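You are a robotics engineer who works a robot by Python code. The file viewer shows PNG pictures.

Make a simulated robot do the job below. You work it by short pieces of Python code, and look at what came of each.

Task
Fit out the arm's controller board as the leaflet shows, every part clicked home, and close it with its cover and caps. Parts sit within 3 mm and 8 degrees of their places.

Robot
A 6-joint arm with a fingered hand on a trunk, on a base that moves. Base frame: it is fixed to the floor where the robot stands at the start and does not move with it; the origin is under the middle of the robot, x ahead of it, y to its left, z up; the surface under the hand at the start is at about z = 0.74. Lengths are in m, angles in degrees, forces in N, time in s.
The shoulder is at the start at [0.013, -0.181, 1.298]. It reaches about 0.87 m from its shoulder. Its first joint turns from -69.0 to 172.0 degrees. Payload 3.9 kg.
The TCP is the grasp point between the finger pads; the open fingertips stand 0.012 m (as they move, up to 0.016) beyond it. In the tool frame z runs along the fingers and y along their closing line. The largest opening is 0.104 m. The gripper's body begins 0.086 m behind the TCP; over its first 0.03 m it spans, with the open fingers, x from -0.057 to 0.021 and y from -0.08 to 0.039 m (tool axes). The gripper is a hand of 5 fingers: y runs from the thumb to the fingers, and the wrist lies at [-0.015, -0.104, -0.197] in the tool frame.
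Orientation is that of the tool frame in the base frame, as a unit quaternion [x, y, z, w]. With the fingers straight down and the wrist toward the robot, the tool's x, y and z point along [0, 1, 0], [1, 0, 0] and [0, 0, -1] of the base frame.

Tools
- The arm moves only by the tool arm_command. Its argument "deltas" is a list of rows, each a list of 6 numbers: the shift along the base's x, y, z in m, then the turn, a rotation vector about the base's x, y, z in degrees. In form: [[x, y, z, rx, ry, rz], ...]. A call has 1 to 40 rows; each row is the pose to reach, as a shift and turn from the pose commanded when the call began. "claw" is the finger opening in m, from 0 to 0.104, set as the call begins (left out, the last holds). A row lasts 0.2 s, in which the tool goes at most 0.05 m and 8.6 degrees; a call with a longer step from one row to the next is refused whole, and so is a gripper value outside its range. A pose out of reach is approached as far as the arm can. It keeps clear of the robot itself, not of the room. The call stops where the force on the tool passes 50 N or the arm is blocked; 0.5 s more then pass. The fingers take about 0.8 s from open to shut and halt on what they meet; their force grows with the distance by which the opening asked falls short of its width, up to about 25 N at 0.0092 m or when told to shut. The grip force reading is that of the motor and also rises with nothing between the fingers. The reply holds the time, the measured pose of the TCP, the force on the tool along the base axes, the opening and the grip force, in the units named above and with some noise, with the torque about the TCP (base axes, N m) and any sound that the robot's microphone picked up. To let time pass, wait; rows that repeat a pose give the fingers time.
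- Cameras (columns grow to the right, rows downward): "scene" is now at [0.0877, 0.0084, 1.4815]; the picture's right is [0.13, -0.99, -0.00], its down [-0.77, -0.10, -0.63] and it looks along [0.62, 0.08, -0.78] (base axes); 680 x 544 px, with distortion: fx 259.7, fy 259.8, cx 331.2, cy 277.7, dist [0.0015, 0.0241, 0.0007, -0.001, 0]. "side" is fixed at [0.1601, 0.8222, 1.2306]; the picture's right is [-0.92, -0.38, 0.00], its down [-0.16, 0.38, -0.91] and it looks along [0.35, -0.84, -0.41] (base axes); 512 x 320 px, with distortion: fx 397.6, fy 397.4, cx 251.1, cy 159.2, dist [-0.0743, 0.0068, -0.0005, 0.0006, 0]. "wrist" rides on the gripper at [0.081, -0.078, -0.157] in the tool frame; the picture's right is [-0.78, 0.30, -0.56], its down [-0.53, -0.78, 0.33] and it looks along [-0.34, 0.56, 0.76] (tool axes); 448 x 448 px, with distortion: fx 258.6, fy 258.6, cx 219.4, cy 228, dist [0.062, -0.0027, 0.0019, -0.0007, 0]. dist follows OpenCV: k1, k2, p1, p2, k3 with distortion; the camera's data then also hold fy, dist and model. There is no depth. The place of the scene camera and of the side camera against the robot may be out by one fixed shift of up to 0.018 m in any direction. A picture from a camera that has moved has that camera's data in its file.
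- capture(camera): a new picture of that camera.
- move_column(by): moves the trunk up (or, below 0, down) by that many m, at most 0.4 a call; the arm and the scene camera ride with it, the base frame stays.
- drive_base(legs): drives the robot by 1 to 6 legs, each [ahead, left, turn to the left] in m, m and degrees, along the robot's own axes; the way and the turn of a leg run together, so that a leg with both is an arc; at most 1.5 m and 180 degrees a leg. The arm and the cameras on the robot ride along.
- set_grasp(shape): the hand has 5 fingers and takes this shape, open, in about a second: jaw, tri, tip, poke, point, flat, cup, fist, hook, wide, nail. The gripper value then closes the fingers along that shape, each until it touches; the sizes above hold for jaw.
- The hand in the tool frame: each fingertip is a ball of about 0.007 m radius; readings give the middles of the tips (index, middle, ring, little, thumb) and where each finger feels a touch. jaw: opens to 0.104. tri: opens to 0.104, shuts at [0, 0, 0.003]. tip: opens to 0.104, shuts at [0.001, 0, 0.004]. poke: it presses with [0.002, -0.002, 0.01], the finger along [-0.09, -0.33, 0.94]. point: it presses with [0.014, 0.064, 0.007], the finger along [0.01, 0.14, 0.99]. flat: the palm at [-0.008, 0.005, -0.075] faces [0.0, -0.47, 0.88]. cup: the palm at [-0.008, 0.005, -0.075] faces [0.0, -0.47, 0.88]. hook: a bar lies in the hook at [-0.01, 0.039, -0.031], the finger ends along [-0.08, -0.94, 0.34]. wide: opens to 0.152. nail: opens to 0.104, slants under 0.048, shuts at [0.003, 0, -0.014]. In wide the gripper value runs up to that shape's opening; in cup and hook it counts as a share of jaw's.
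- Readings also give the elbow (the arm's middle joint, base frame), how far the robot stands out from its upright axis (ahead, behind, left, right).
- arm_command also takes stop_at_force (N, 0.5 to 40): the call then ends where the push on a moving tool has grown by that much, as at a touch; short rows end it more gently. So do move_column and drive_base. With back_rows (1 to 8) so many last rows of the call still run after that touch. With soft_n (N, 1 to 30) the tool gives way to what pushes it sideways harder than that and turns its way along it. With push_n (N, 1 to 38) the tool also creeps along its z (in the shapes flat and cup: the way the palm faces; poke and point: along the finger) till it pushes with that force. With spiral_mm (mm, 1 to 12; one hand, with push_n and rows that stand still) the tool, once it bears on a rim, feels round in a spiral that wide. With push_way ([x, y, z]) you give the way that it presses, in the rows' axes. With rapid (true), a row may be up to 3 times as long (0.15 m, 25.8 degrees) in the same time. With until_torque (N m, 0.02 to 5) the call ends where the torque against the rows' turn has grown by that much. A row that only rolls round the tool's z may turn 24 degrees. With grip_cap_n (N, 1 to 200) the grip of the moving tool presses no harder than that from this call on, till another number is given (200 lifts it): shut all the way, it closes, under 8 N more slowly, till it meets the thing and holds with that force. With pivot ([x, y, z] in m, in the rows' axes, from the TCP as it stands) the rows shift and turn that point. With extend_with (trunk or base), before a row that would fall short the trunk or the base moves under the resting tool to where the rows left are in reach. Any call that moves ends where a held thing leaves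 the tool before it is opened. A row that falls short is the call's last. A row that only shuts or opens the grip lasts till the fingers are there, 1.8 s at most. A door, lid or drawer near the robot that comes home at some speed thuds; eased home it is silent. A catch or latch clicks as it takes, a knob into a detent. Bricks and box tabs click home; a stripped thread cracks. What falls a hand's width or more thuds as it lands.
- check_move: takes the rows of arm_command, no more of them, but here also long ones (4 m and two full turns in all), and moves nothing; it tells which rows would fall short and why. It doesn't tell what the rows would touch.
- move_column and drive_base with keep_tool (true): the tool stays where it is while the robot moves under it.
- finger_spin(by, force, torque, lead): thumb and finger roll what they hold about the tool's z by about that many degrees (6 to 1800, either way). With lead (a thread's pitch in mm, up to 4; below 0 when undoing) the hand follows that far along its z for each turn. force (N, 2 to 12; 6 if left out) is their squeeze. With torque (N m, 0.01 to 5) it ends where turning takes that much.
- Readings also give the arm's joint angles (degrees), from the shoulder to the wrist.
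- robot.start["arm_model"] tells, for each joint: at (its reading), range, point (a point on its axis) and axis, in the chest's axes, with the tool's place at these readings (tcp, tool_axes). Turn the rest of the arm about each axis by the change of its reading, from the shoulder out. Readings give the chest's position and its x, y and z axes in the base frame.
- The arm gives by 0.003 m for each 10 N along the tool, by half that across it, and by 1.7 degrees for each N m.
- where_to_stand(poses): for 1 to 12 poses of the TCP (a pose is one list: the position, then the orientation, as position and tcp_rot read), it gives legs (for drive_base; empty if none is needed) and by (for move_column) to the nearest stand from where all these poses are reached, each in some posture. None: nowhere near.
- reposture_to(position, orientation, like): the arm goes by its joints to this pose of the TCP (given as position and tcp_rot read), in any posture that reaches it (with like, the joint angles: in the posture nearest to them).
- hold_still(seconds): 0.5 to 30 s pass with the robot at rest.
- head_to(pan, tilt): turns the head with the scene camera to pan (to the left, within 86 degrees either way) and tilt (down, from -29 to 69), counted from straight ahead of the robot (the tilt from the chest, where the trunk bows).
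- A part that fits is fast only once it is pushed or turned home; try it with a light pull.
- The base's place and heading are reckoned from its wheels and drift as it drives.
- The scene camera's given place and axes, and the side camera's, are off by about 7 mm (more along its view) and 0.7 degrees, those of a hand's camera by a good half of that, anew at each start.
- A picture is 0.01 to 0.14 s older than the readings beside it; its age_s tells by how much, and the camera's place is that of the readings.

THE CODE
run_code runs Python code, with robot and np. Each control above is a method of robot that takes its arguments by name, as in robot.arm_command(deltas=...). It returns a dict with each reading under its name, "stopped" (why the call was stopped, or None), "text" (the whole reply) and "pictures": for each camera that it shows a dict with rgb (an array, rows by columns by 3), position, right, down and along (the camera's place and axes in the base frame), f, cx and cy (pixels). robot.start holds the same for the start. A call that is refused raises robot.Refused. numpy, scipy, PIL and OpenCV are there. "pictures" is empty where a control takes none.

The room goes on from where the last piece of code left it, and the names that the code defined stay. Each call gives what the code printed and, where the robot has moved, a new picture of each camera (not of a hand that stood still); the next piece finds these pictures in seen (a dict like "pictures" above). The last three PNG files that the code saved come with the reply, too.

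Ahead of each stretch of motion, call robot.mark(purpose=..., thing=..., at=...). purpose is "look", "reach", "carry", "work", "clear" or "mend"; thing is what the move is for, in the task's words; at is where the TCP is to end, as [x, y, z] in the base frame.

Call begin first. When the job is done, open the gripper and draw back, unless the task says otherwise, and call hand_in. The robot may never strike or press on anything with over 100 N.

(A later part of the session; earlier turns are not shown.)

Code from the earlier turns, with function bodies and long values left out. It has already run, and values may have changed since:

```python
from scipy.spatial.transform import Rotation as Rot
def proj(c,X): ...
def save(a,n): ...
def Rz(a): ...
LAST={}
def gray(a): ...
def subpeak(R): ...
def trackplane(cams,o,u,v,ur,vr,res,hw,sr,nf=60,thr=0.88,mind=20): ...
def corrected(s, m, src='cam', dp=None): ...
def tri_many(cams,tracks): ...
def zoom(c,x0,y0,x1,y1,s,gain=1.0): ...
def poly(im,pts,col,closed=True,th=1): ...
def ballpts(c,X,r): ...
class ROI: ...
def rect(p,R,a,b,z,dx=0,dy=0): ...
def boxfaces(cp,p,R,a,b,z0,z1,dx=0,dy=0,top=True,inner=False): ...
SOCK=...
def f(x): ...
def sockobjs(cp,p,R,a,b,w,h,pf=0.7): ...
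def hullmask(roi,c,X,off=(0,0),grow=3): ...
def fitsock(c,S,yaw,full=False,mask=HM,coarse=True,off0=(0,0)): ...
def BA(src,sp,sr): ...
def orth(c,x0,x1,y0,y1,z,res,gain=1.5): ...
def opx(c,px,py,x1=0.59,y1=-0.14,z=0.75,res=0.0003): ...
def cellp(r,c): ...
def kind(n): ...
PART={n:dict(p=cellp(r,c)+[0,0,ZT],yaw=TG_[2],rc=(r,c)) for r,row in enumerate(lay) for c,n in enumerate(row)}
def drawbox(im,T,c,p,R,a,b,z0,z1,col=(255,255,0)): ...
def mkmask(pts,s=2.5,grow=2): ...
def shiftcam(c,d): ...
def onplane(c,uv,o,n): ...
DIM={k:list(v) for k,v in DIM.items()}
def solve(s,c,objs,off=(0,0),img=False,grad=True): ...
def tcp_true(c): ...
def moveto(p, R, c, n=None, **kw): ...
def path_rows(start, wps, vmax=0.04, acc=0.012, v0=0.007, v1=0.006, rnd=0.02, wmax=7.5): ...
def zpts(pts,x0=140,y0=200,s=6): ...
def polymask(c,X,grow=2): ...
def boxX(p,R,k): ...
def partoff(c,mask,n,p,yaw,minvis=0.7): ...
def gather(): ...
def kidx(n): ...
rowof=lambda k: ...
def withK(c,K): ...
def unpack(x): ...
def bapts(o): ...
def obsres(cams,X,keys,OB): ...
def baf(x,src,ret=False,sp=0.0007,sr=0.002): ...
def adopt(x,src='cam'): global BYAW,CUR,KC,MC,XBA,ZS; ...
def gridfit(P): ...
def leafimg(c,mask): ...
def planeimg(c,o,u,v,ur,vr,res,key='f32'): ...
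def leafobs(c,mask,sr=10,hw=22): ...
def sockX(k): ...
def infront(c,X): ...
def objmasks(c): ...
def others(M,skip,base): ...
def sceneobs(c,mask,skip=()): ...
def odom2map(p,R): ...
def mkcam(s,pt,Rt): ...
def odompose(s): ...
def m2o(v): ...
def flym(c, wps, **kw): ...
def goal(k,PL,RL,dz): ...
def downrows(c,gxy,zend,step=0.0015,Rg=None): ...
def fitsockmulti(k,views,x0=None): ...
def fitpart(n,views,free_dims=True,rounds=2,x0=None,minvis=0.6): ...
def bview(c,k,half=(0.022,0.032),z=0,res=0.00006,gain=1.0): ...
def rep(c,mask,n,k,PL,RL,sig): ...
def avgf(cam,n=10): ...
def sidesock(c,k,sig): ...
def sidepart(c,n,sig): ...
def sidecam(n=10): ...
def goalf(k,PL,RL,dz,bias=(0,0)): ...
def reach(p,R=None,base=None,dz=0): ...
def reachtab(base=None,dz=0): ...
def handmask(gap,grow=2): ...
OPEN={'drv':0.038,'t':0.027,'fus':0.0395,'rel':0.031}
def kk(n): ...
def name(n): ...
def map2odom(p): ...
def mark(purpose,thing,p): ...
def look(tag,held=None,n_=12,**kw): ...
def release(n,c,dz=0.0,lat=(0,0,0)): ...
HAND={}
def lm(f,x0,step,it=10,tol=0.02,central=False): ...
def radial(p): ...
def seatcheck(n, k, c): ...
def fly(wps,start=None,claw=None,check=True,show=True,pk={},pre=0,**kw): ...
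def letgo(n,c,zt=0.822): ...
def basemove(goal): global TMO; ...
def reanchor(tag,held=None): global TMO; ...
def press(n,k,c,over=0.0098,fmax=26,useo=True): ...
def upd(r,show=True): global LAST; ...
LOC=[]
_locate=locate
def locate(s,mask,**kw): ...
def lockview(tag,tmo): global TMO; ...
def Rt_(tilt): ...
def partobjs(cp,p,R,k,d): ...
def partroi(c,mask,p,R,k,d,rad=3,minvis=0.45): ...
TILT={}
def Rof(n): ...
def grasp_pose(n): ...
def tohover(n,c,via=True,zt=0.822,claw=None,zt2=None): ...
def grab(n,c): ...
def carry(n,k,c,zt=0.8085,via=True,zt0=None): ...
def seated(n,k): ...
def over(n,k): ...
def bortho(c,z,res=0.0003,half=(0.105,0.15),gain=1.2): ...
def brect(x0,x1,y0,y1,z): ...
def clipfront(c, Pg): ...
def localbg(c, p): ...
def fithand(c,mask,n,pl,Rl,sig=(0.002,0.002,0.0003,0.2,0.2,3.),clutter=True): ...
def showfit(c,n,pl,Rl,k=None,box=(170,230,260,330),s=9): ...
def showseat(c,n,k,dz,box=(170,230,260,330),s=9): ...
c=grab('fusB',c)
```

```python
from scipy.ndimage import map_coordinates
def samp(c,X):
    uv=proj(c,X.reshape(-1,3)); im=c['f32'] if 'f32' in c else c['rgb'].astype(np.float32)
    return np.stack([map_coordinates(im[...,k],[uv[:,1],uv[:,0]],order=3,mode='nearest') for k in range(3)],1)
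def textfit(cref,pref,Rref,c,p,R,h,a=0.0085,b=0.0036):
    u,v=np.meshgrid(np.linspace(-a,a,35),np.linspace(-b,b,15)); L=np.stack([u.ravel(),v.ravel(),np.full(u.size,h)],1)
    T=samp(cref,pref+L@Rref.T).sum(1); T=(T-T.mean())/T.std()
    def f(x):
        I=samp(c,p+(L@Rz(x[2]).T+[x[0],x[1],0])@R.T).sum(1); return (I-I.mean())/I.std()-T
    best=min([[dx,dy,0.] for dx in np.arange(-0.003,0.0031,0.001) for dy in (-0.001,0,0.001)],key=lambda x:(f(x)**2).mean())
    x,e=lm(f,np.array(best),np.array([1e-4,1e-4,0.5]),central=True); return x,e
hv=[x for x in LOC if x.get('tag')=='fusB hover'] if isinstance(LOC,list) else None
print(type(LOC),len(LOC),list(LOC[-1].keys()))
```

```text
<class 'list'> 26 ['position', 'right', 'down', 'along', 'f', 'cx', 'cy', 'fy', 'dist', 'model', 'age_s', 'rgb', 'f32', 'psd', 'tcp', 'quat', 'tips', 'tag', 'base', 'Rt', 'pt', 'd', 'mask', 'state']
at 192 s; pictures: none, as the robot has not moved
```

```python
def byt(tag): return [x for x in LOC if x['tag']==tag][-1]
TR={n:PART[n]['p'].copy() for n in PART if PART[n]['at'] in('tray','hand')}
TR['fusY']=np.array([*(byt('fusY closed')['pt']+byt('fusY closed')['Rt']@np.array([0.00057,-0.00029,0.01728]))])
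print(TR['fusY'])
h=DIM['fus'][2]
x,e=textfit(byt('fusY hover'),TR['fusY'],Rz(-5.85),byt('fusY pressed'),SOCK['f1']['p'],Rz(BYAW),h); print('Y seated',np.round(x*[1e3,1e3,1],2),e)
cc=byt('fusY closed'); x,e=textfit(byt('fusY hover'),TR['fusY'],Rz(-5.85),cc,TR['fusY'],Rz(-5.85),h); print('Y closed vs grid',np.round(x*[1e3,1e3,1],2),e)
x,e=textfit(byt('fusB hover'),TR['fusB'],Rz(-5.85),c,TR['fusB'],Rz(-5.85),h); print('B closed vs grid',np.round(x*[1e3,1e3,1],2),e)
x,e=textfit(byt('fusB hover'),TR['fusB'],Rz(-5.85),c,c['pt']+c['Rt']@HAND['pl'],c['Rt']@HAND['Rl'],h); print('B closed vs boxfit',np.round(x*[1e3,1e3,1],2),e)
print(LAST['fingertips'])
```

```text
[ 0.3523 -0.1839  0.7561]
Y seated [ 0.26 -0.39 -0.37] 0.3471667
Y closed vs grid [ 1.74 -0.71  5.22] 0.2664278
B closed vs grid [0.74 0.08 3.37] 0.11435693
B closed vs boxfit [ 2.51  0.22 -1.58] 0.114357345
[[0.0006, 0.0171, 0.0041], [-0.0094, -0.0046, -0.0533], [-0.0248, -0.0071, -0.0612], [-0.0364, -0.0069, -0.067], [-0.0001, -0.0189, 0.002]]
at 192 s; pictures: none, as the robot has not moved
```

```python
def txtpose(n,c,pl,Rl):
    p=c['pt']+c['Rt']@pl; R=c['Rt']@Rl; x,e=textfit(byt(n+' hover'),TR[n],Rz(-5.85),c,p,R,DIM[kind(n)][2])
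    print('  text fit',np.round(x*[1e3,1e3,1],2),round(e,2))
    return c['Rt'].T@(p+R@[x[0],x[1],0]-c['pt']),Rl@Rz(x[2])
_over0=over
def over(n,k):
    if kind(n)!='fus': return _over0(n,k)
    c=look(n+' over',held=n,n_=16); pl,Rl=txtpose(n,c,HAND['pl'],HAND['Rl'])
    o=rep(c,handmask(LAST['finger_gap']),n,k,pl,Rl,(0.00001,0.0004,0.00001,0.8,0.00001,1.0)); HAND['over']=o; save(showfit(c,n,o[0],o[1],k,s=6),'b.png'); return c
HAND['pl'],HAND['Rl']=txtpose('fusB',c,HAND['pl'],HAND['Rl'])
c=carry('fusB','f2',c,zt=0.805,zt0=0.797)
```

```text
text fit [ 2.51  0.22 -1.58] 0.11
t 196.0 [0.401, -0.015, 0.7932] F [-0.1, -0.1, -0.5] gap 0.0206 25.0 touch: [[0.0015, 0.0136, 0.0047], -, -, -, [0.0009, -0.0135, 0.0022]]
 loc fusB over tcp [ 0.4002 -0.0157  0.7942] rot [ 0.13  0.13 -2.9 ] corr [-1.3  1.1  0.8] [-0.11  0.06 -0.03] nL 46 eL 0.06 nS 10 eS 0.17
  text fit [ 0.09  0.25 -2.58] 0.14
  hand fit [ 0.   -0.47  0.   -1.44  0.   -0.95] 5.1 | foot-socket [ 0.58 -1.86  7.2 ] [-1.67 -0.11 -3.08]
at 196 s; pictures: scene, wrist, side, b.png
```

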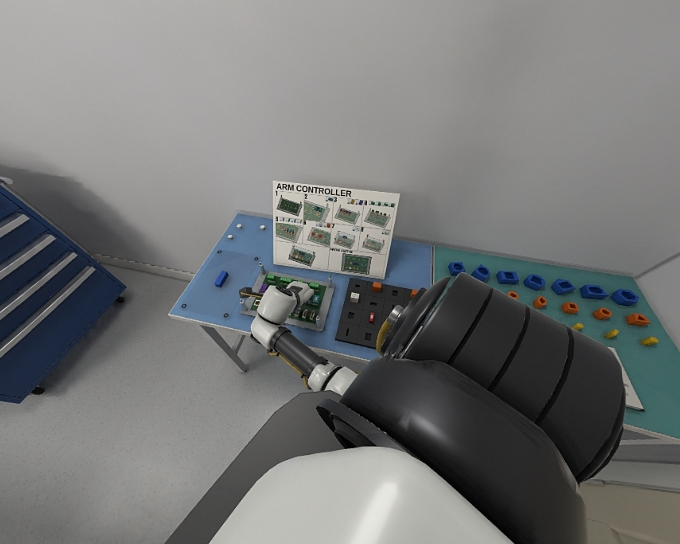

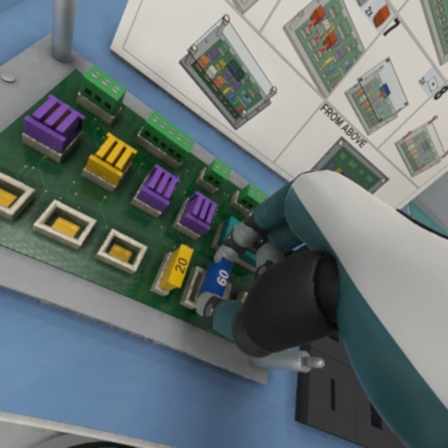

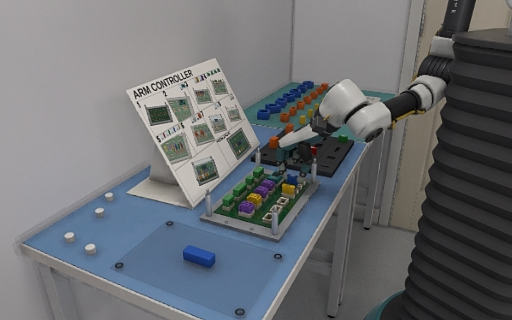

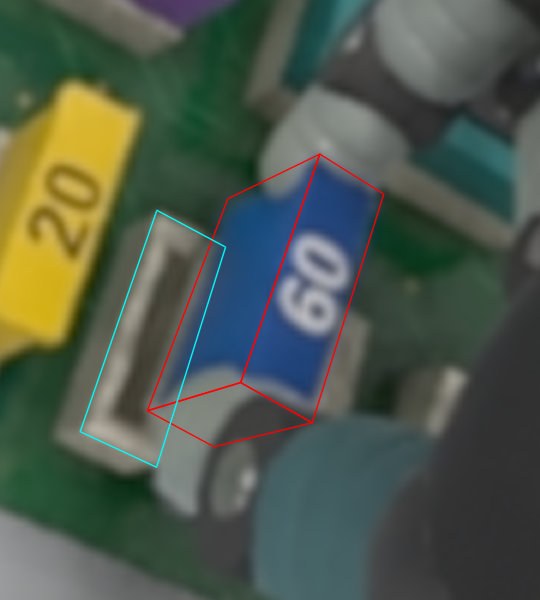

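```python
print('Y seat',seatcheck('fusY','f1',c))
_sc0=seatcheck
def seatcheck(n,k,c):
    if kind(n)!='fus': return _sc0(n,k,c)
    # height from the printed number: for a part centred in its socket, a sideways shift in the picture is a height
    h=DIM['fus'][2]; x,e=textfit(byt(n+' hover'),TR[n],Rz(-5.85),c,SOCK[k]['p'],Rz(BYAW),h)
    v=Rz(-BYAW)@(SOCK[k]['p']+[0,0,h]-c['position']); s=v[:2]/-v[2]
    print('  top vs seat',np.round(x*[1e3,1e3,1],2)); return round(float(x[:2]@s/(s@s))*1000,2),round(float(e),2)
print('Y seat',seatcheck('fusY','f1',c))
c=press('fusB','f2',c); print(HAND['ok'])
```

```text
Y seat (np.float64(0.01), np.float32(8.6))
  top vs seat [0.13 0.53 2.02]
Y seat (-0.44, 0.2)
t 200.4 [0.4009, -0.0142, 0.7804] F [1.8, -2.7, -0.6] gap 0.0206 25.2 touch: [[0.0015, 0.0133, 0.004], -, -, -, [0.0011, -0.0144, 0.0017]] heard: snap
 loc fusB pressed tcp [ 0.4003 -0.0149  0.7799] rot [ 1.65 -0.18 -0.15] corr [-1.2  0.8  0.5] [-0.04  0.09 -0.05] nL 39 eL 0.06 nS 10 eS 0.27
  top vs seat [0.12 0.35 0.11]
 hand vs plan [ 0.5  0.1 -1. ] seat (-0.23, 0.13)
True
at 200 s; pictures: scene, wrist, side, c.png
```

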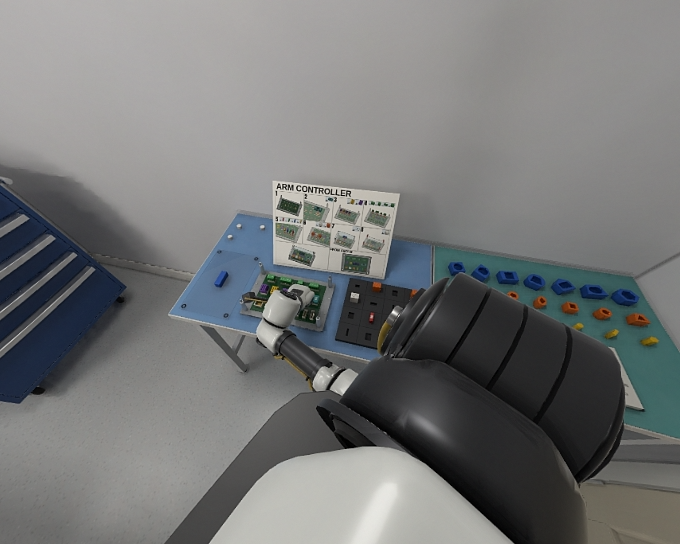

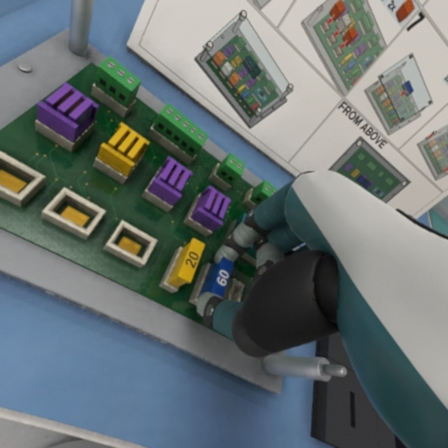

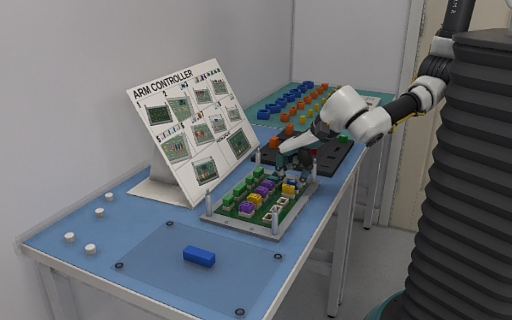

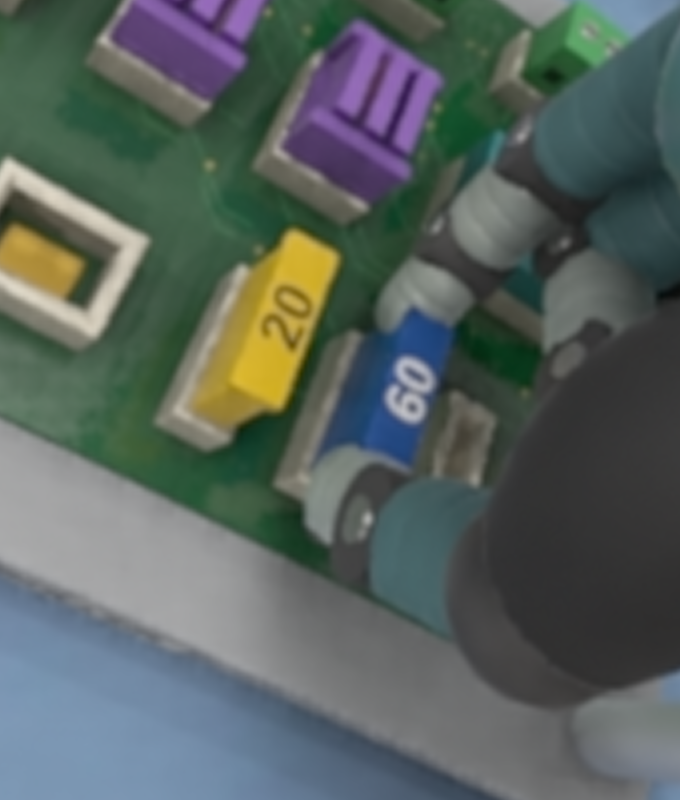

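```python
TILT['fusG']=15
letgo('fusB',c); c=tohover('fusG',c,via=True,zt=0.818,zt2=0.808); print(LAST['fingertips'])
```

```text
t 205.7 [0.3308, -0.3814, 0.796] F [0.4, 0.6, -0.3] gap 0.0401 0.0
 loc fusG hover tcp [ 0.33   -0.3807  0.798 ] rot [-14.54   1.64   0.04] corr [-2.2  1.2  1.1] [ 0.04 -0.03  0.06] nL 0 eL None nS 4 eS 0.17
 to go [  2.4   0.2 -25. ]
[[0.0, 0.0262, 0.0036], [-0.009, -0.0044, -0.0468], [-0.0251, -0.0069, -0.0547], [-0.0367, -0.0075, -0.0618], [-0.0003, -0.0276, 0.0028]]
at 206 s; pictures: scene, wrist, side
```

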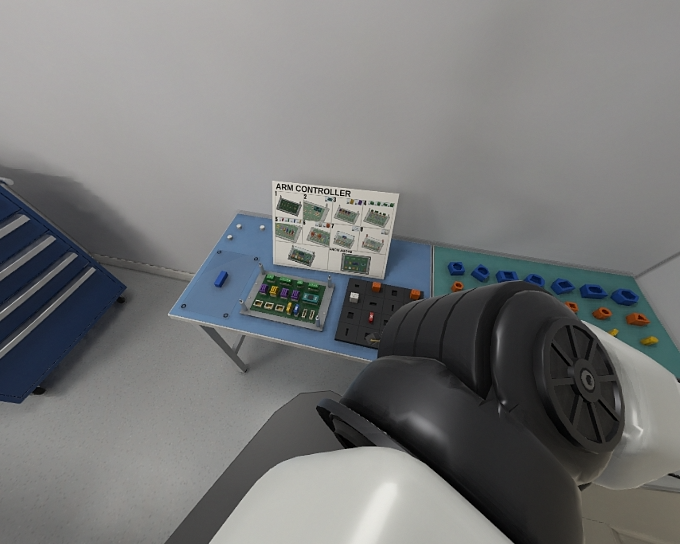

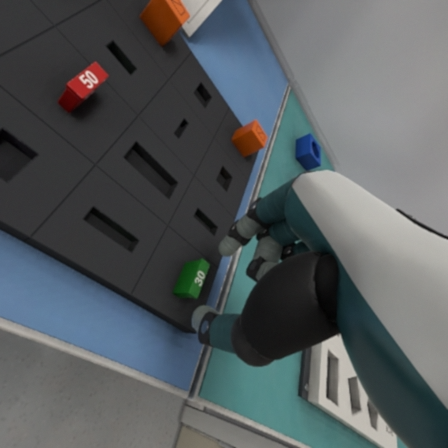

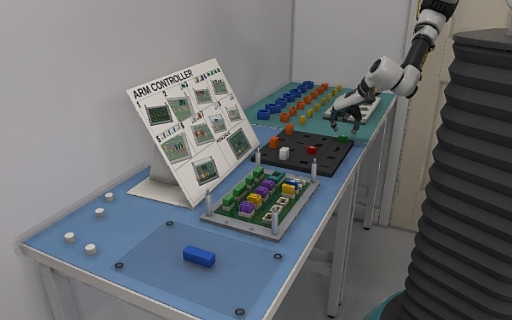

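```python
c=grab('fusG',c); HAND['pl'],HAND['Rl']=txtpose('fusG',c,HAND['pl0'],HAND['Rl0']); save(showfit(c,'fusG',HAND['pl'],HAND['Rl'],s=6),'a.png')
```

```text
part off grid [ 0.1 -0. ] -6.1 3.3
t 208.3 [0.3336, -0.3791, 0.7709] F [1.4, -0.6, -0.6] gap 0.0205 25.5 mean force: [0.69, 0.12, 0.01] touch: [[0.0003, 0.0136, 0.0039], -, -, -, [-0.0003, -0.0148, 0.0019]]
 loc fusG closed tcp [ 0.3327 -0.3804  0.772 ] rot [-14.94   1.62  -0.1 ] corr [-2.2  0.4  1.2] [ 0.04 -0.01 -0.16] nL 0 eL None nS 2 eS 0.09
 in hand by grid [ 3.3 -0.6 15.6] fit [-1.15 -0.02  0.    0.    0.    1.72] 3.0
  text fit [-0.42 -0.06  1.9 ] 0.16
at 208 s; pictures: scene, wrist, side, a.png
```

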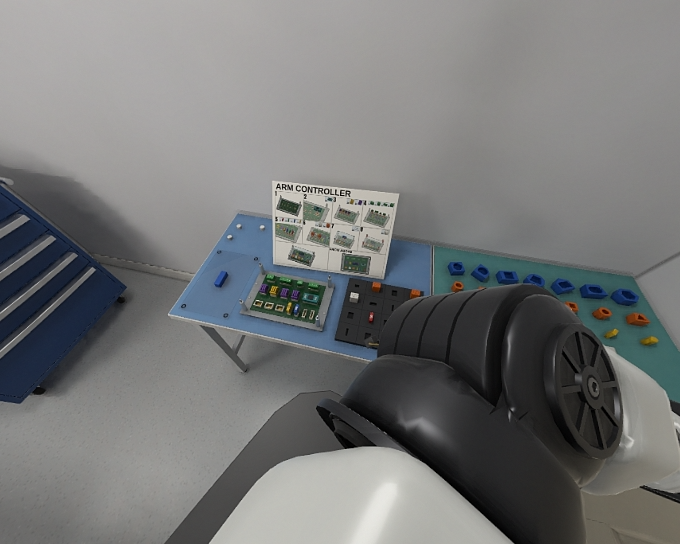

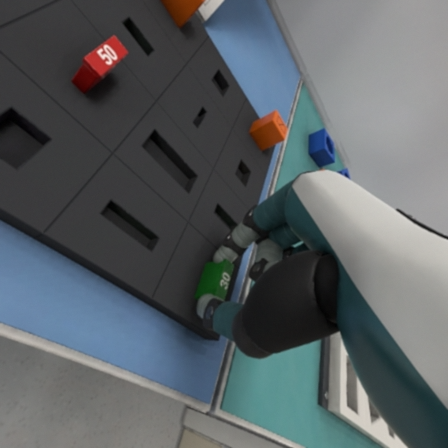

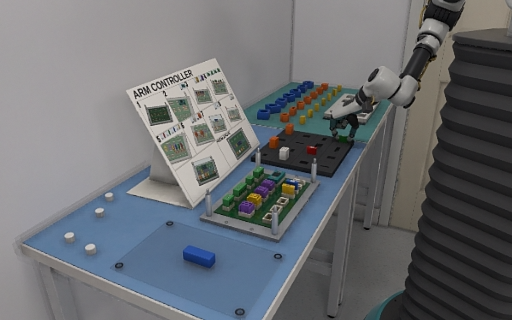

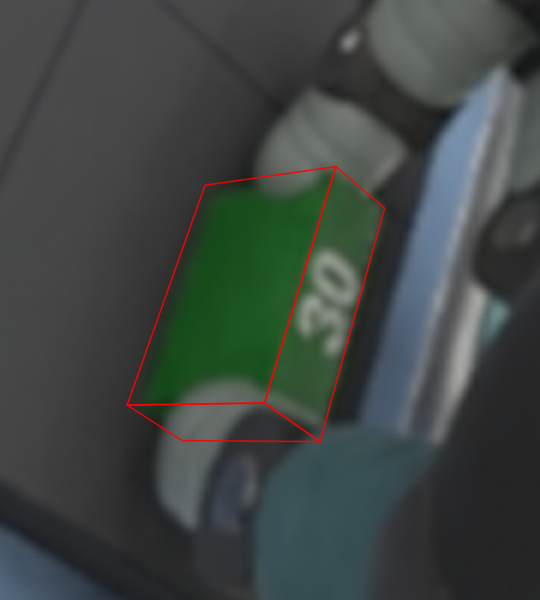

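```python
HAND['Rl']=HAND['Rl']@Rz(-1.5)
c=carry('fusG','f3',c,zt=0.805,zt0=0.793)
```

```text
t 212.2 [0.4006, -0.0388, 0.7947] F [-0.7, -0.3, -0.9] gap 0.0199 25.1 touch: [[0.0013, 0.0133, 0.0038], -, -, -, [0.0017, -0.0146, 0.0022]]
 loc fusG over tcp [ 0.4014 -0.0401  0.7943] rot [-15.14   1.38  -0.12] corr [0.1 0.  0.3] [-0.06 -0.01 -0.03] nL 52 eL 0.07 nS 12 eS 0.49
  text fit [-0.01  0.31 -0.53] 0.21
  hand fit [ 0.    0.35  0.   -1.07  0.    0.55] 4.96 | foot-socket [ 3.23 -0.46  8.15] [-1.24 -0.37  0.35]
at 212 s; pictures: scene, wrist, side, b.png
```

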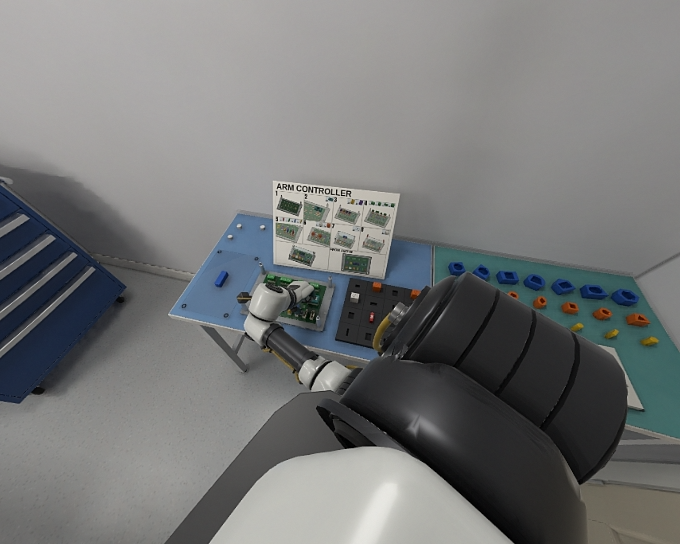

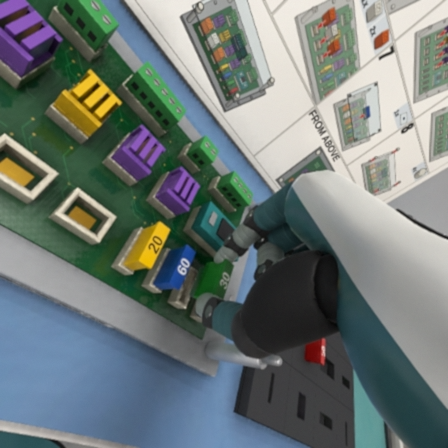

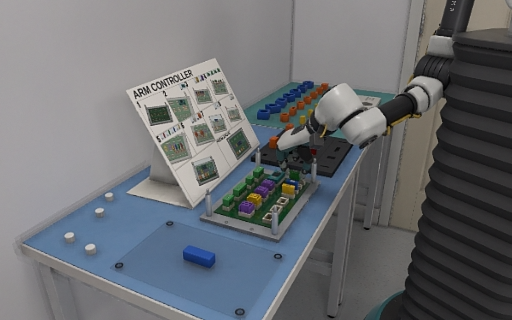

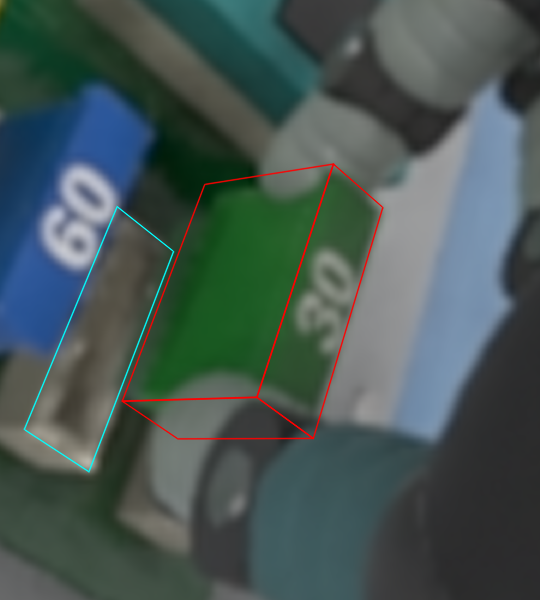

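```python
c=press('fusG','f3',c); print(HAND['ok'])
```

```text
t 216.0 [0.3983, -0.0389, 0.7793] F [1.0, 1.0, -0.7] gap 0.0201 25.1 touch: [[0.0014, 0.014, 0.0039], -, -, -, [0.0009, -0.0146, 0.0014]] heard: snap
 loc fusG pressed tcp [ 0.3984 -0.0404  0.7789] rot [-14.05   1.76  -0.5 ] corr [-1.2  0.6 -0.2] [-0.07  0.01 -0.03] nL 44 eL 0.07 nS 11 eS 0.44
  top vs seat [-0.53 -0.07 -1.44]
 hand vs plan [-0.1 -0.1 -1.3] seat (-0.2, 0.16)
True
at 216 s; pictures: scene, wrist, side, c.png
```

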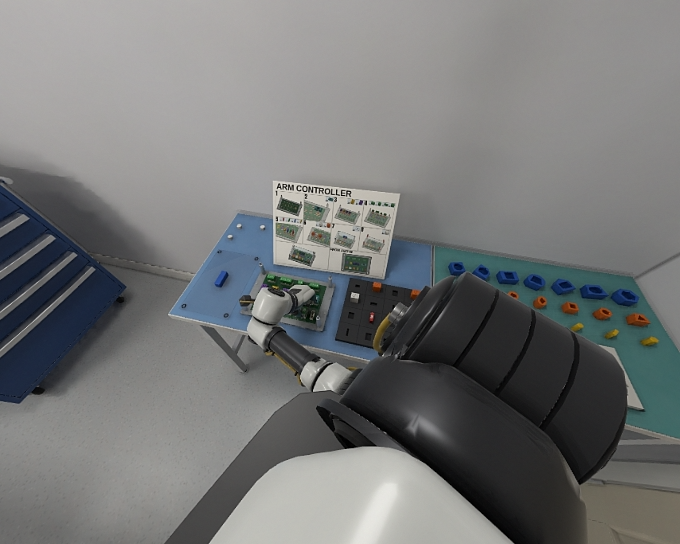

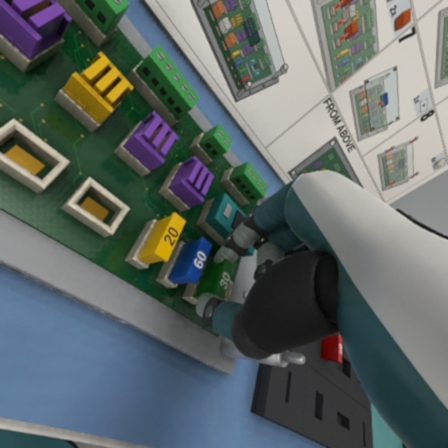

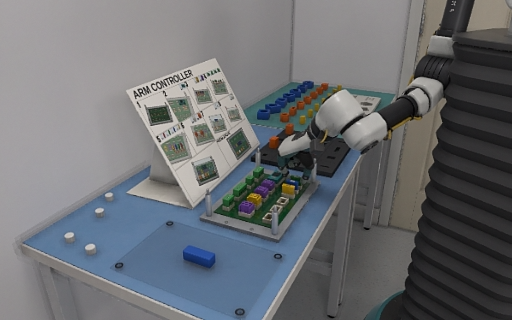

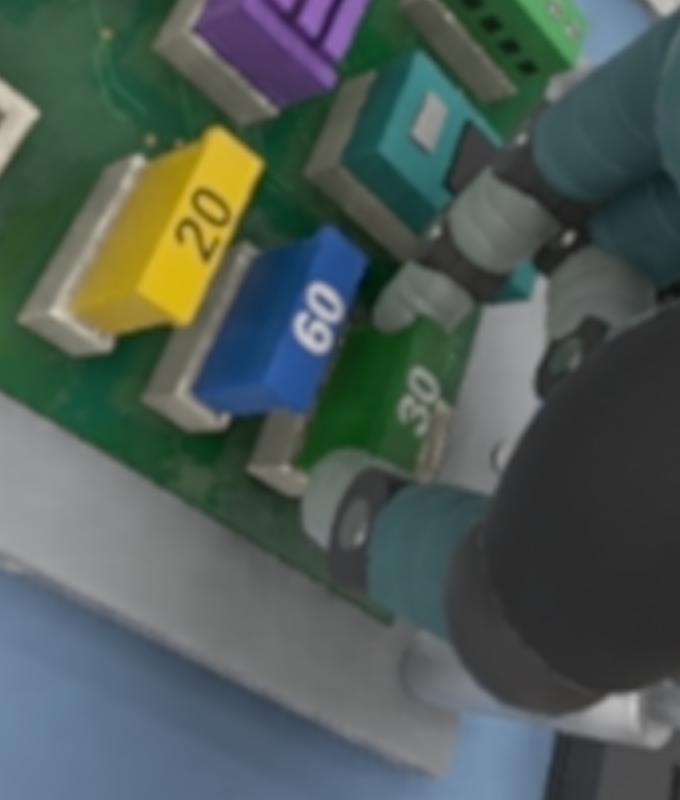

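```python
TILT['fusR']=15
letgo('fusG',c); c=tohover('fusR',c,via=True,zt=0.818,zt2=0.812)
```

```text
t 220.7 [0.4051, -0.253, 0.7955] F [-0.1, -0.2, 0.6] gap 0.0396 0.0
 loc fusR hover tcp [ 0.4047 -0.2544  0.7966] rot [-14.85   1.51  -0.08] corr [-1.1  0.4  0.8] [-0.12 -0.1  -0.12] nL 14 eL 0.1 nS 3 eS 0.19
 to go [  0.9  -0.7 -23.6]
at 221 s; pictures: scene, wrist, side
```

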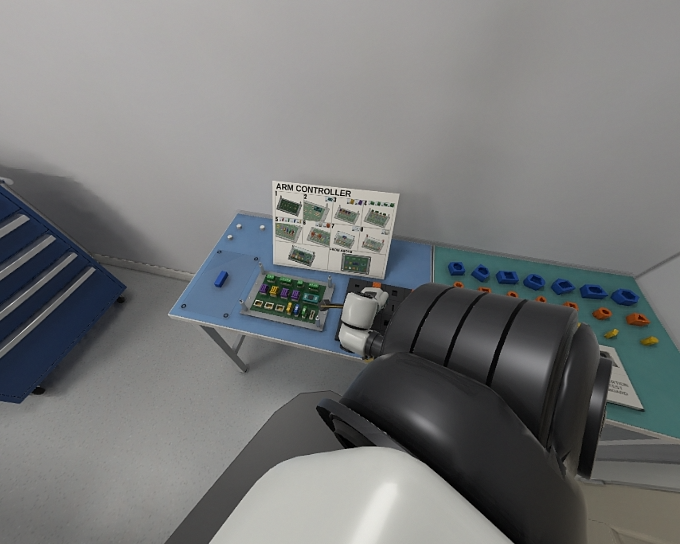

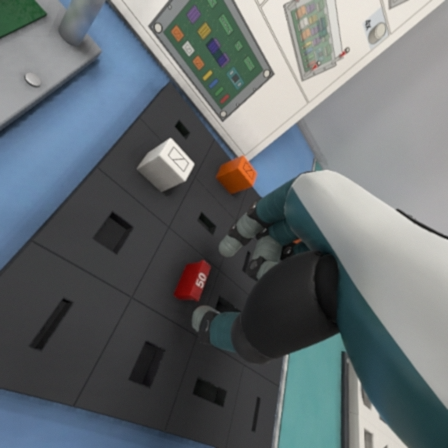

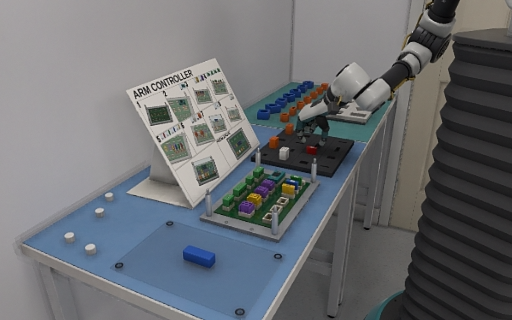

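```python
c=grab('fusR',c); HAND['pl'],HAND['Rl']=txtpose('fusR',c,HAND['pl0'],HAND['Rl0']); save(showfit(c,'fusR',HAND['pl'],HAND['Rl'],s=6),'a.png')
```

```text
part off grid [ 0.1 -0.1] -6.3 3.9
t 223.3 [0.4067, -0.2533, 0.7736] F [0.1, -0.3, 0.1] gap 0.0228 25.3 mean force: [-0.34, 0.13, 0.14] touch: [[0.0007, 0.0162, 0.0039], -, -, -, [-0.0001, -0.0117, 0.0016]]
 loc fusR closed tcp [ 0.4053 -0.2555  0.773 ] rot [-14.9    1.54  -0.1 ] corr [-1.1  0.3 -0.4] [-0.16 -0.09 -0.04] nL 11 eL 0.11 nS 2 eS 0.15
 in hand by grid [ 4.1  0.1 16.4] fit [ 0.18 -0.95  0.    0.    0.    1.6 ] 4.6
  text fit [ 2.36 -1.35  1.81] 0.18
at 223 s; pictures: scene, wrist, side, a.png
```

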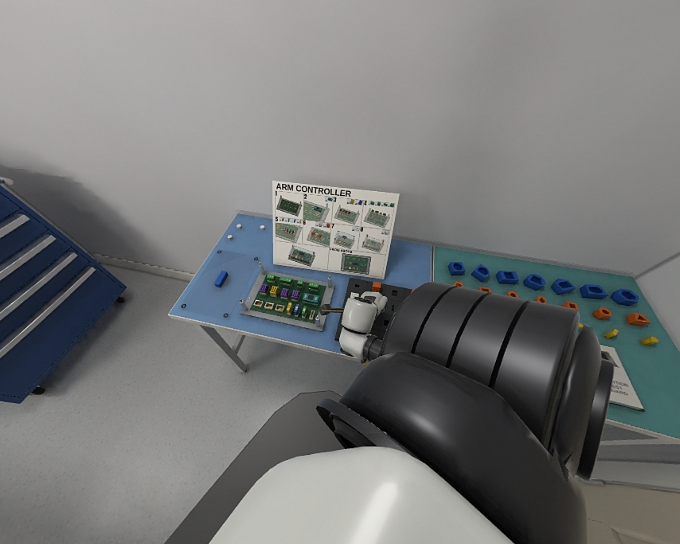

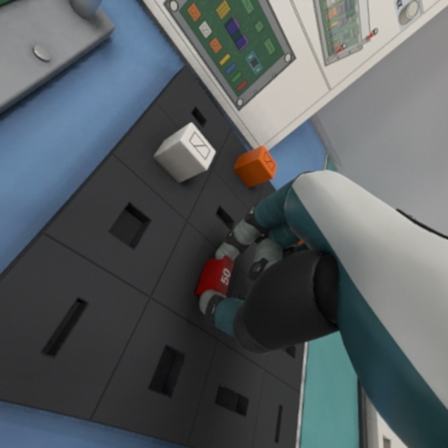

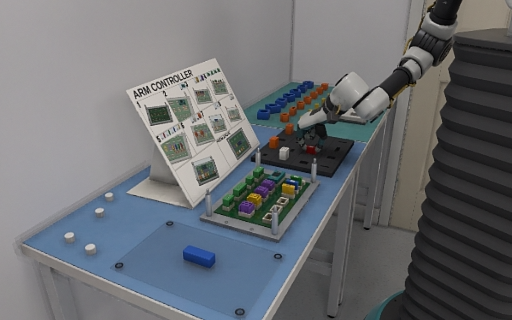

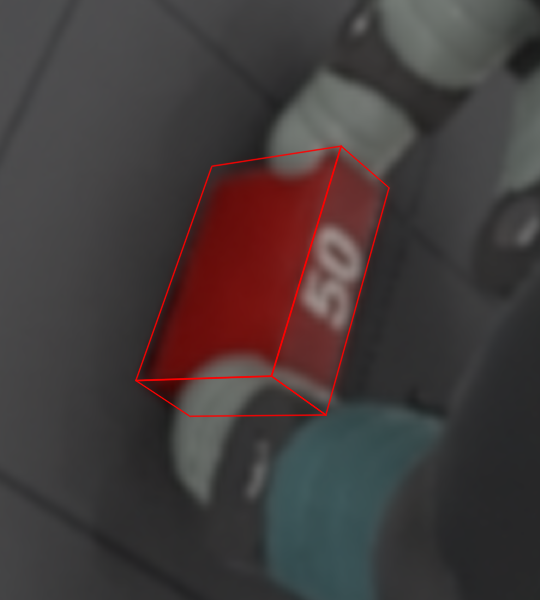

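```python
HAND['Rl']=HAND['Rl']@Rz(-1.5)
c=carry('fusR','f4',c,zt=0.805,zt0=0.800); print(LAST['fingertips'])
o=HAND['over']; save(np.hstack([showfit(c,'fusR',o[0],o[1],'f4',s=8),showfit(byt('fusG over'),'fusG',o[0],o[1],'f3',s=8)]),'b.png')
```

```text
t 226.7 [0.3916, -0.0618, 0.7939] F [-0.9, -0.2, 0.2] gap 0.0218 25.0 touch: [[0.0004, 0.0159, 0.0039], -, -, -, [-0.0001, -0.0122, 0.0021]]
 loc fusR over tcp [ 0.3926 -0.0635  0.7945] rot [-14.86   1.66  -0.02] corr [-0.3 -0.2  0.1] [-0.15 -0.01 -0.03] nL 45 eL 0.08 nS 11 eS 0.44
  text fit [-0.25  0.51  1.04] 0.34
  hand fit [ 0.    0.26  0.   -2.95  0.   -1.66] 6.64 | foot-socket [-0.15 -0.87  7.42] [-2.91 -0.14 -0.32]
[[0.0002, 0.0191, 0.0043], [-0.0087, -0.0012, -0.0586], [-0.0244, -0.005, -0.0652], [-0.0377, -0.0055, -0.0705], [-0.001, -0.0171, 0.002]]
at 227 s; pictures: scene, wrist, side, b.png
```

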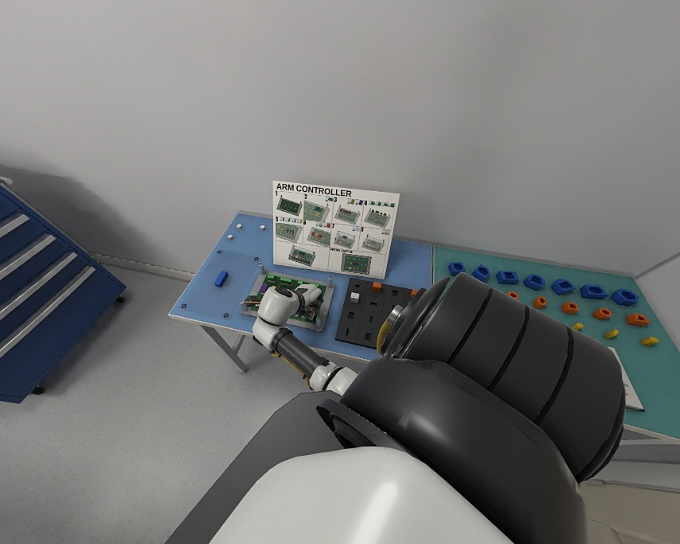

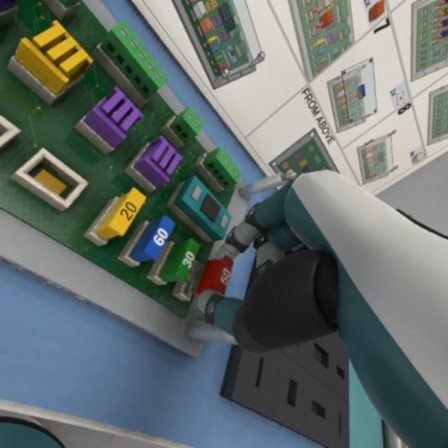

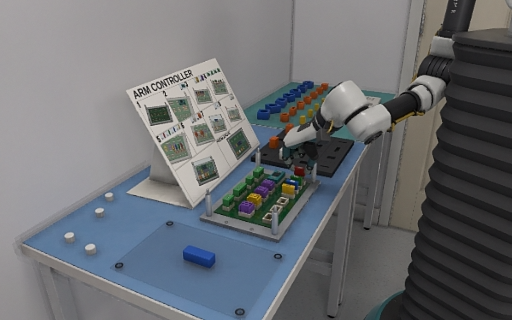

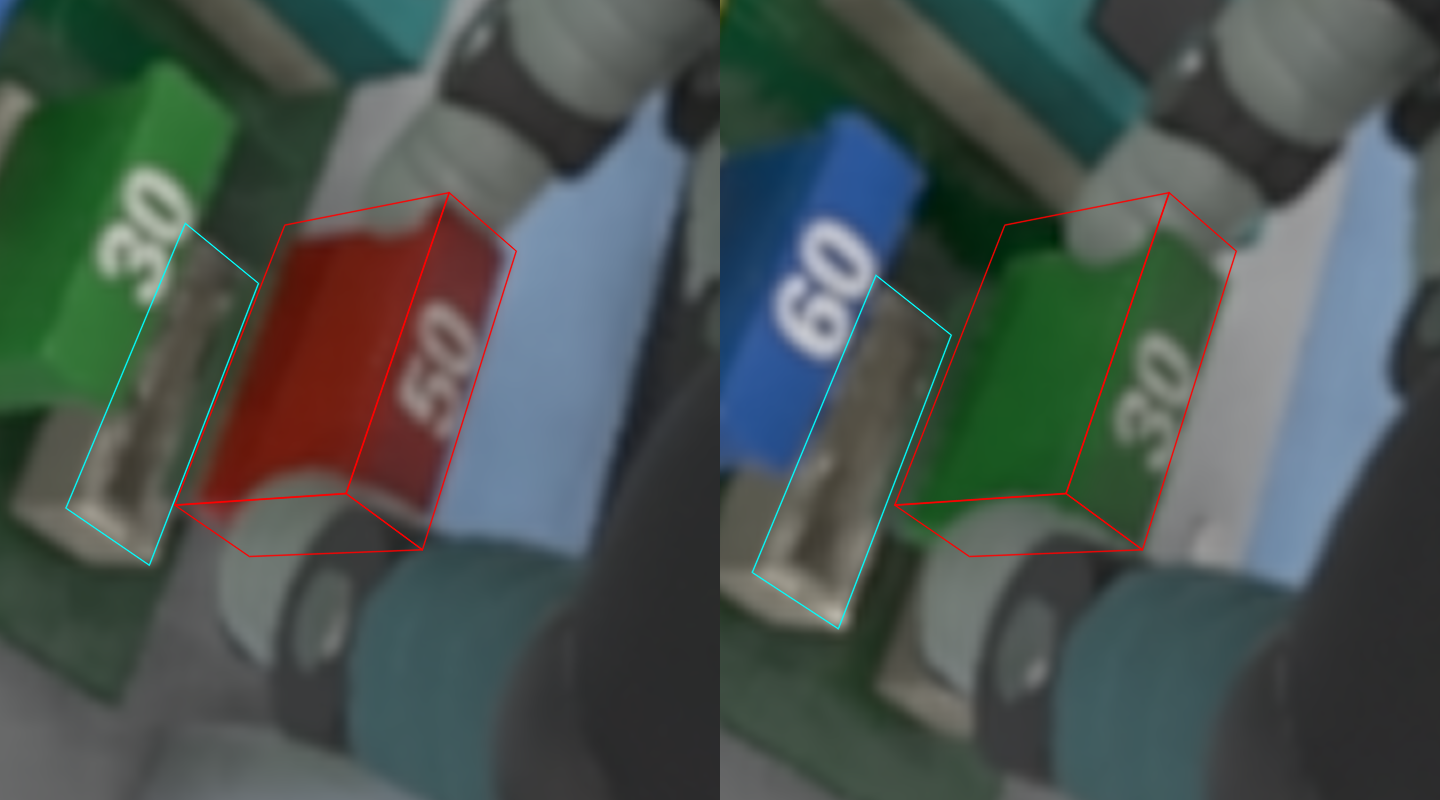

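```python
c=press('fusR','f4',c); print(HAND['ok'])
```

```text
t 231.0 [0.3934, -0.0632, 0.78] F [1.6, -0.7, -1.5] gap 0.0225 25.2 touch: [[-0.0009, 0.0149, 0.0034], -, -, -, [-0.0001, -0.0127, 0.0014]] heard: snap
 loc fusR pressed tcp [ 0.3937 -0.0648  0.7799] rot [-12.23   1.28   0.01] corr [-0.6  0.1  0.1] [-0.15 -0.04 -0.06] nL 40 eL 0.06 nS 11 eS 0.32
  top vs seat [ 0.23 -0.46  1.55]
 hand vs plan [ 0.9 -0.4 -1.3] seat (0.48, 0.27)
True
at 231 s; pictures: scene, wrist, side, c.png
```

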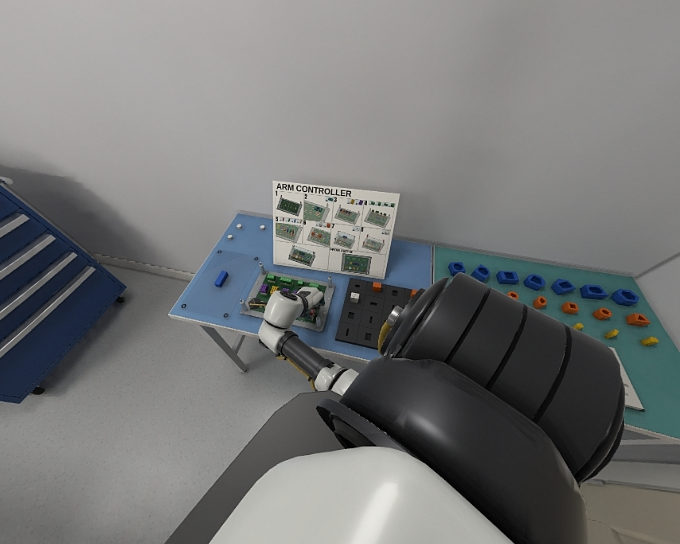

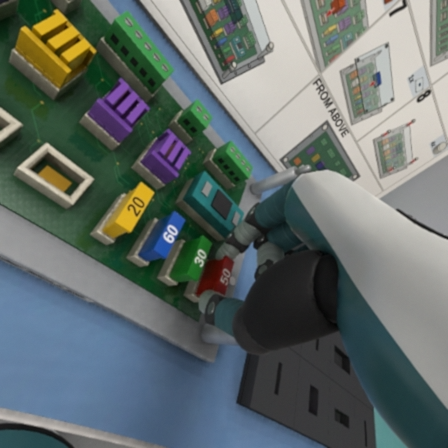

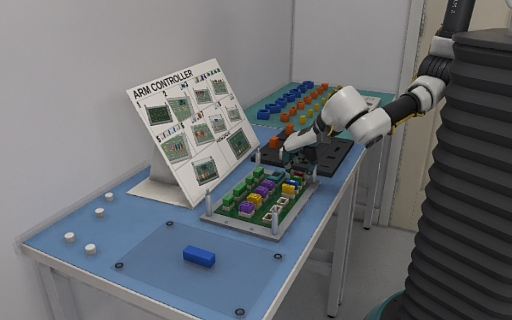

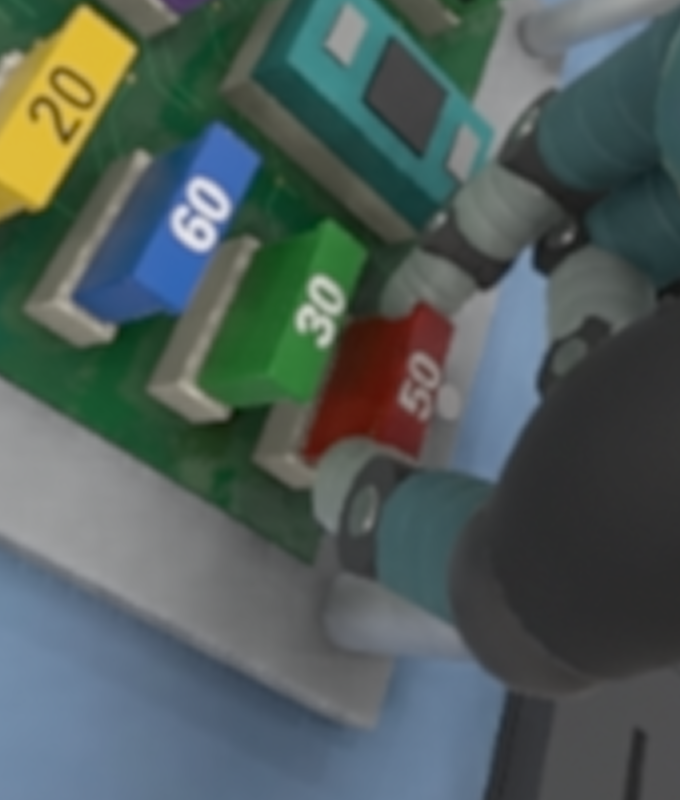

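```python
TILT['relO2']=15
letgo('fusR',c); c=tohover('relO2',c,via=True,zt=0.821,zt2=0.814,claw=OPEN['rel']+0.002)
```

```text
t 235.6 [0.5116, -0.3969, 0.8065] F [0.6, 1.0, -0.1] gap 0.0331 0.0
 loc relO2 hover tcp [ 0.5099 -0.3993  0.8063] rot [-14.69   1.44   0.1 ] corr [-2.2 -0.2 -0.1] [-0.  0. -0.] nL 0 eL None nS 1 eS 0.02
 to go [  1.8   0.4 -29.2]
at 236 s; pictures: scene, wrist, side
```

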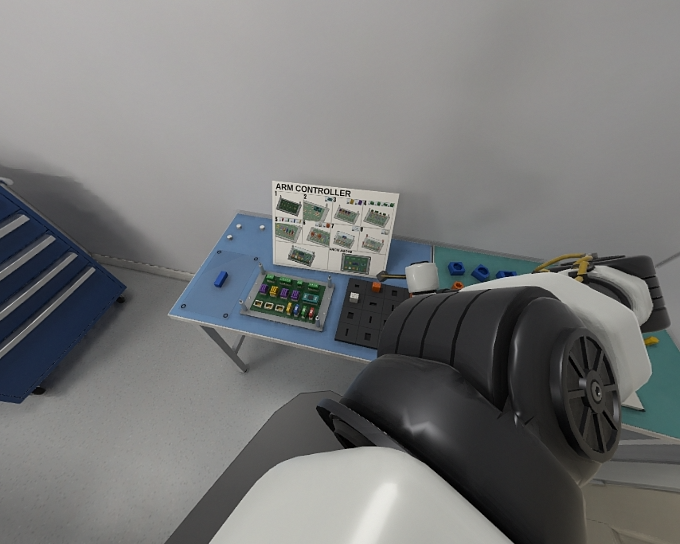

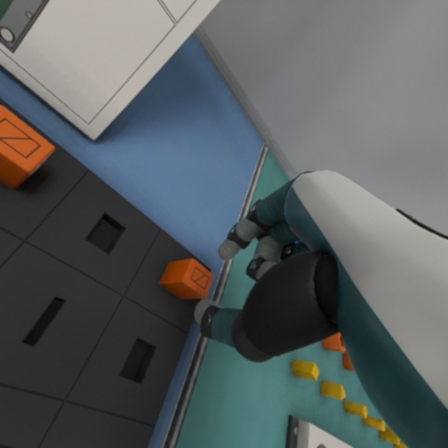

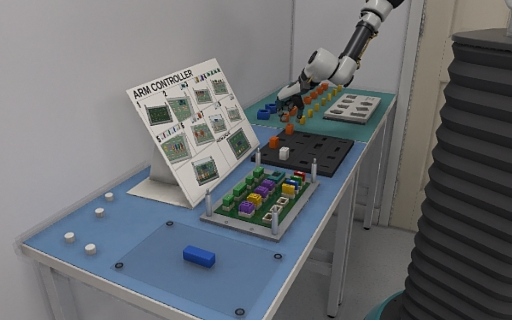

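```python
def locate(s,mask,**kw):
    try: c=_locate(s,mask,**kw)
    except UnboundLocalError:
        d=LOC[-1]['d']; p0_,R0_=odom2map(*odompose(s)); c=mkcam(s,p0_+d[:3],Rot.from_rotvec(d[3:]).as_matrix()@R0_); c['d']=d; print(' no landmarks; tcp',np.round(c['pt'],4))
    c['mask']=mask; c['state']={n:dict(P_) for n,P_ in PART.items()}; LOC.append(c); return c
c=grab('relO2',c); save(showfit(c,'relO2',HAND['pl'],HAND['Rl'],s=6,box=(160,220,270,340)),'b.png')
```

```text
part off grid [0. 0.] -5.9 7.1
t 238.4 [0.5131, -0.3971, 0.777] F [-0.3, -0.3, -0.2] gap 0.0142 24.9 mean force: [0.0, -0.26, 0.16] touch: [[0.0008, 0.0094, 0.0035], -, -, -, [0.0015, -0.0102, 0.002]]
 no landmarks; tcp [ 0.5117 -0.3989  0.7766]
 in hand by grid [ 4.5 -0.2 20. ] fit [-0.48  0.65  0.    0.    0.    0.76] 6.3
at 238 s; pictures: scene, wrist, side, a.png, b.png
```

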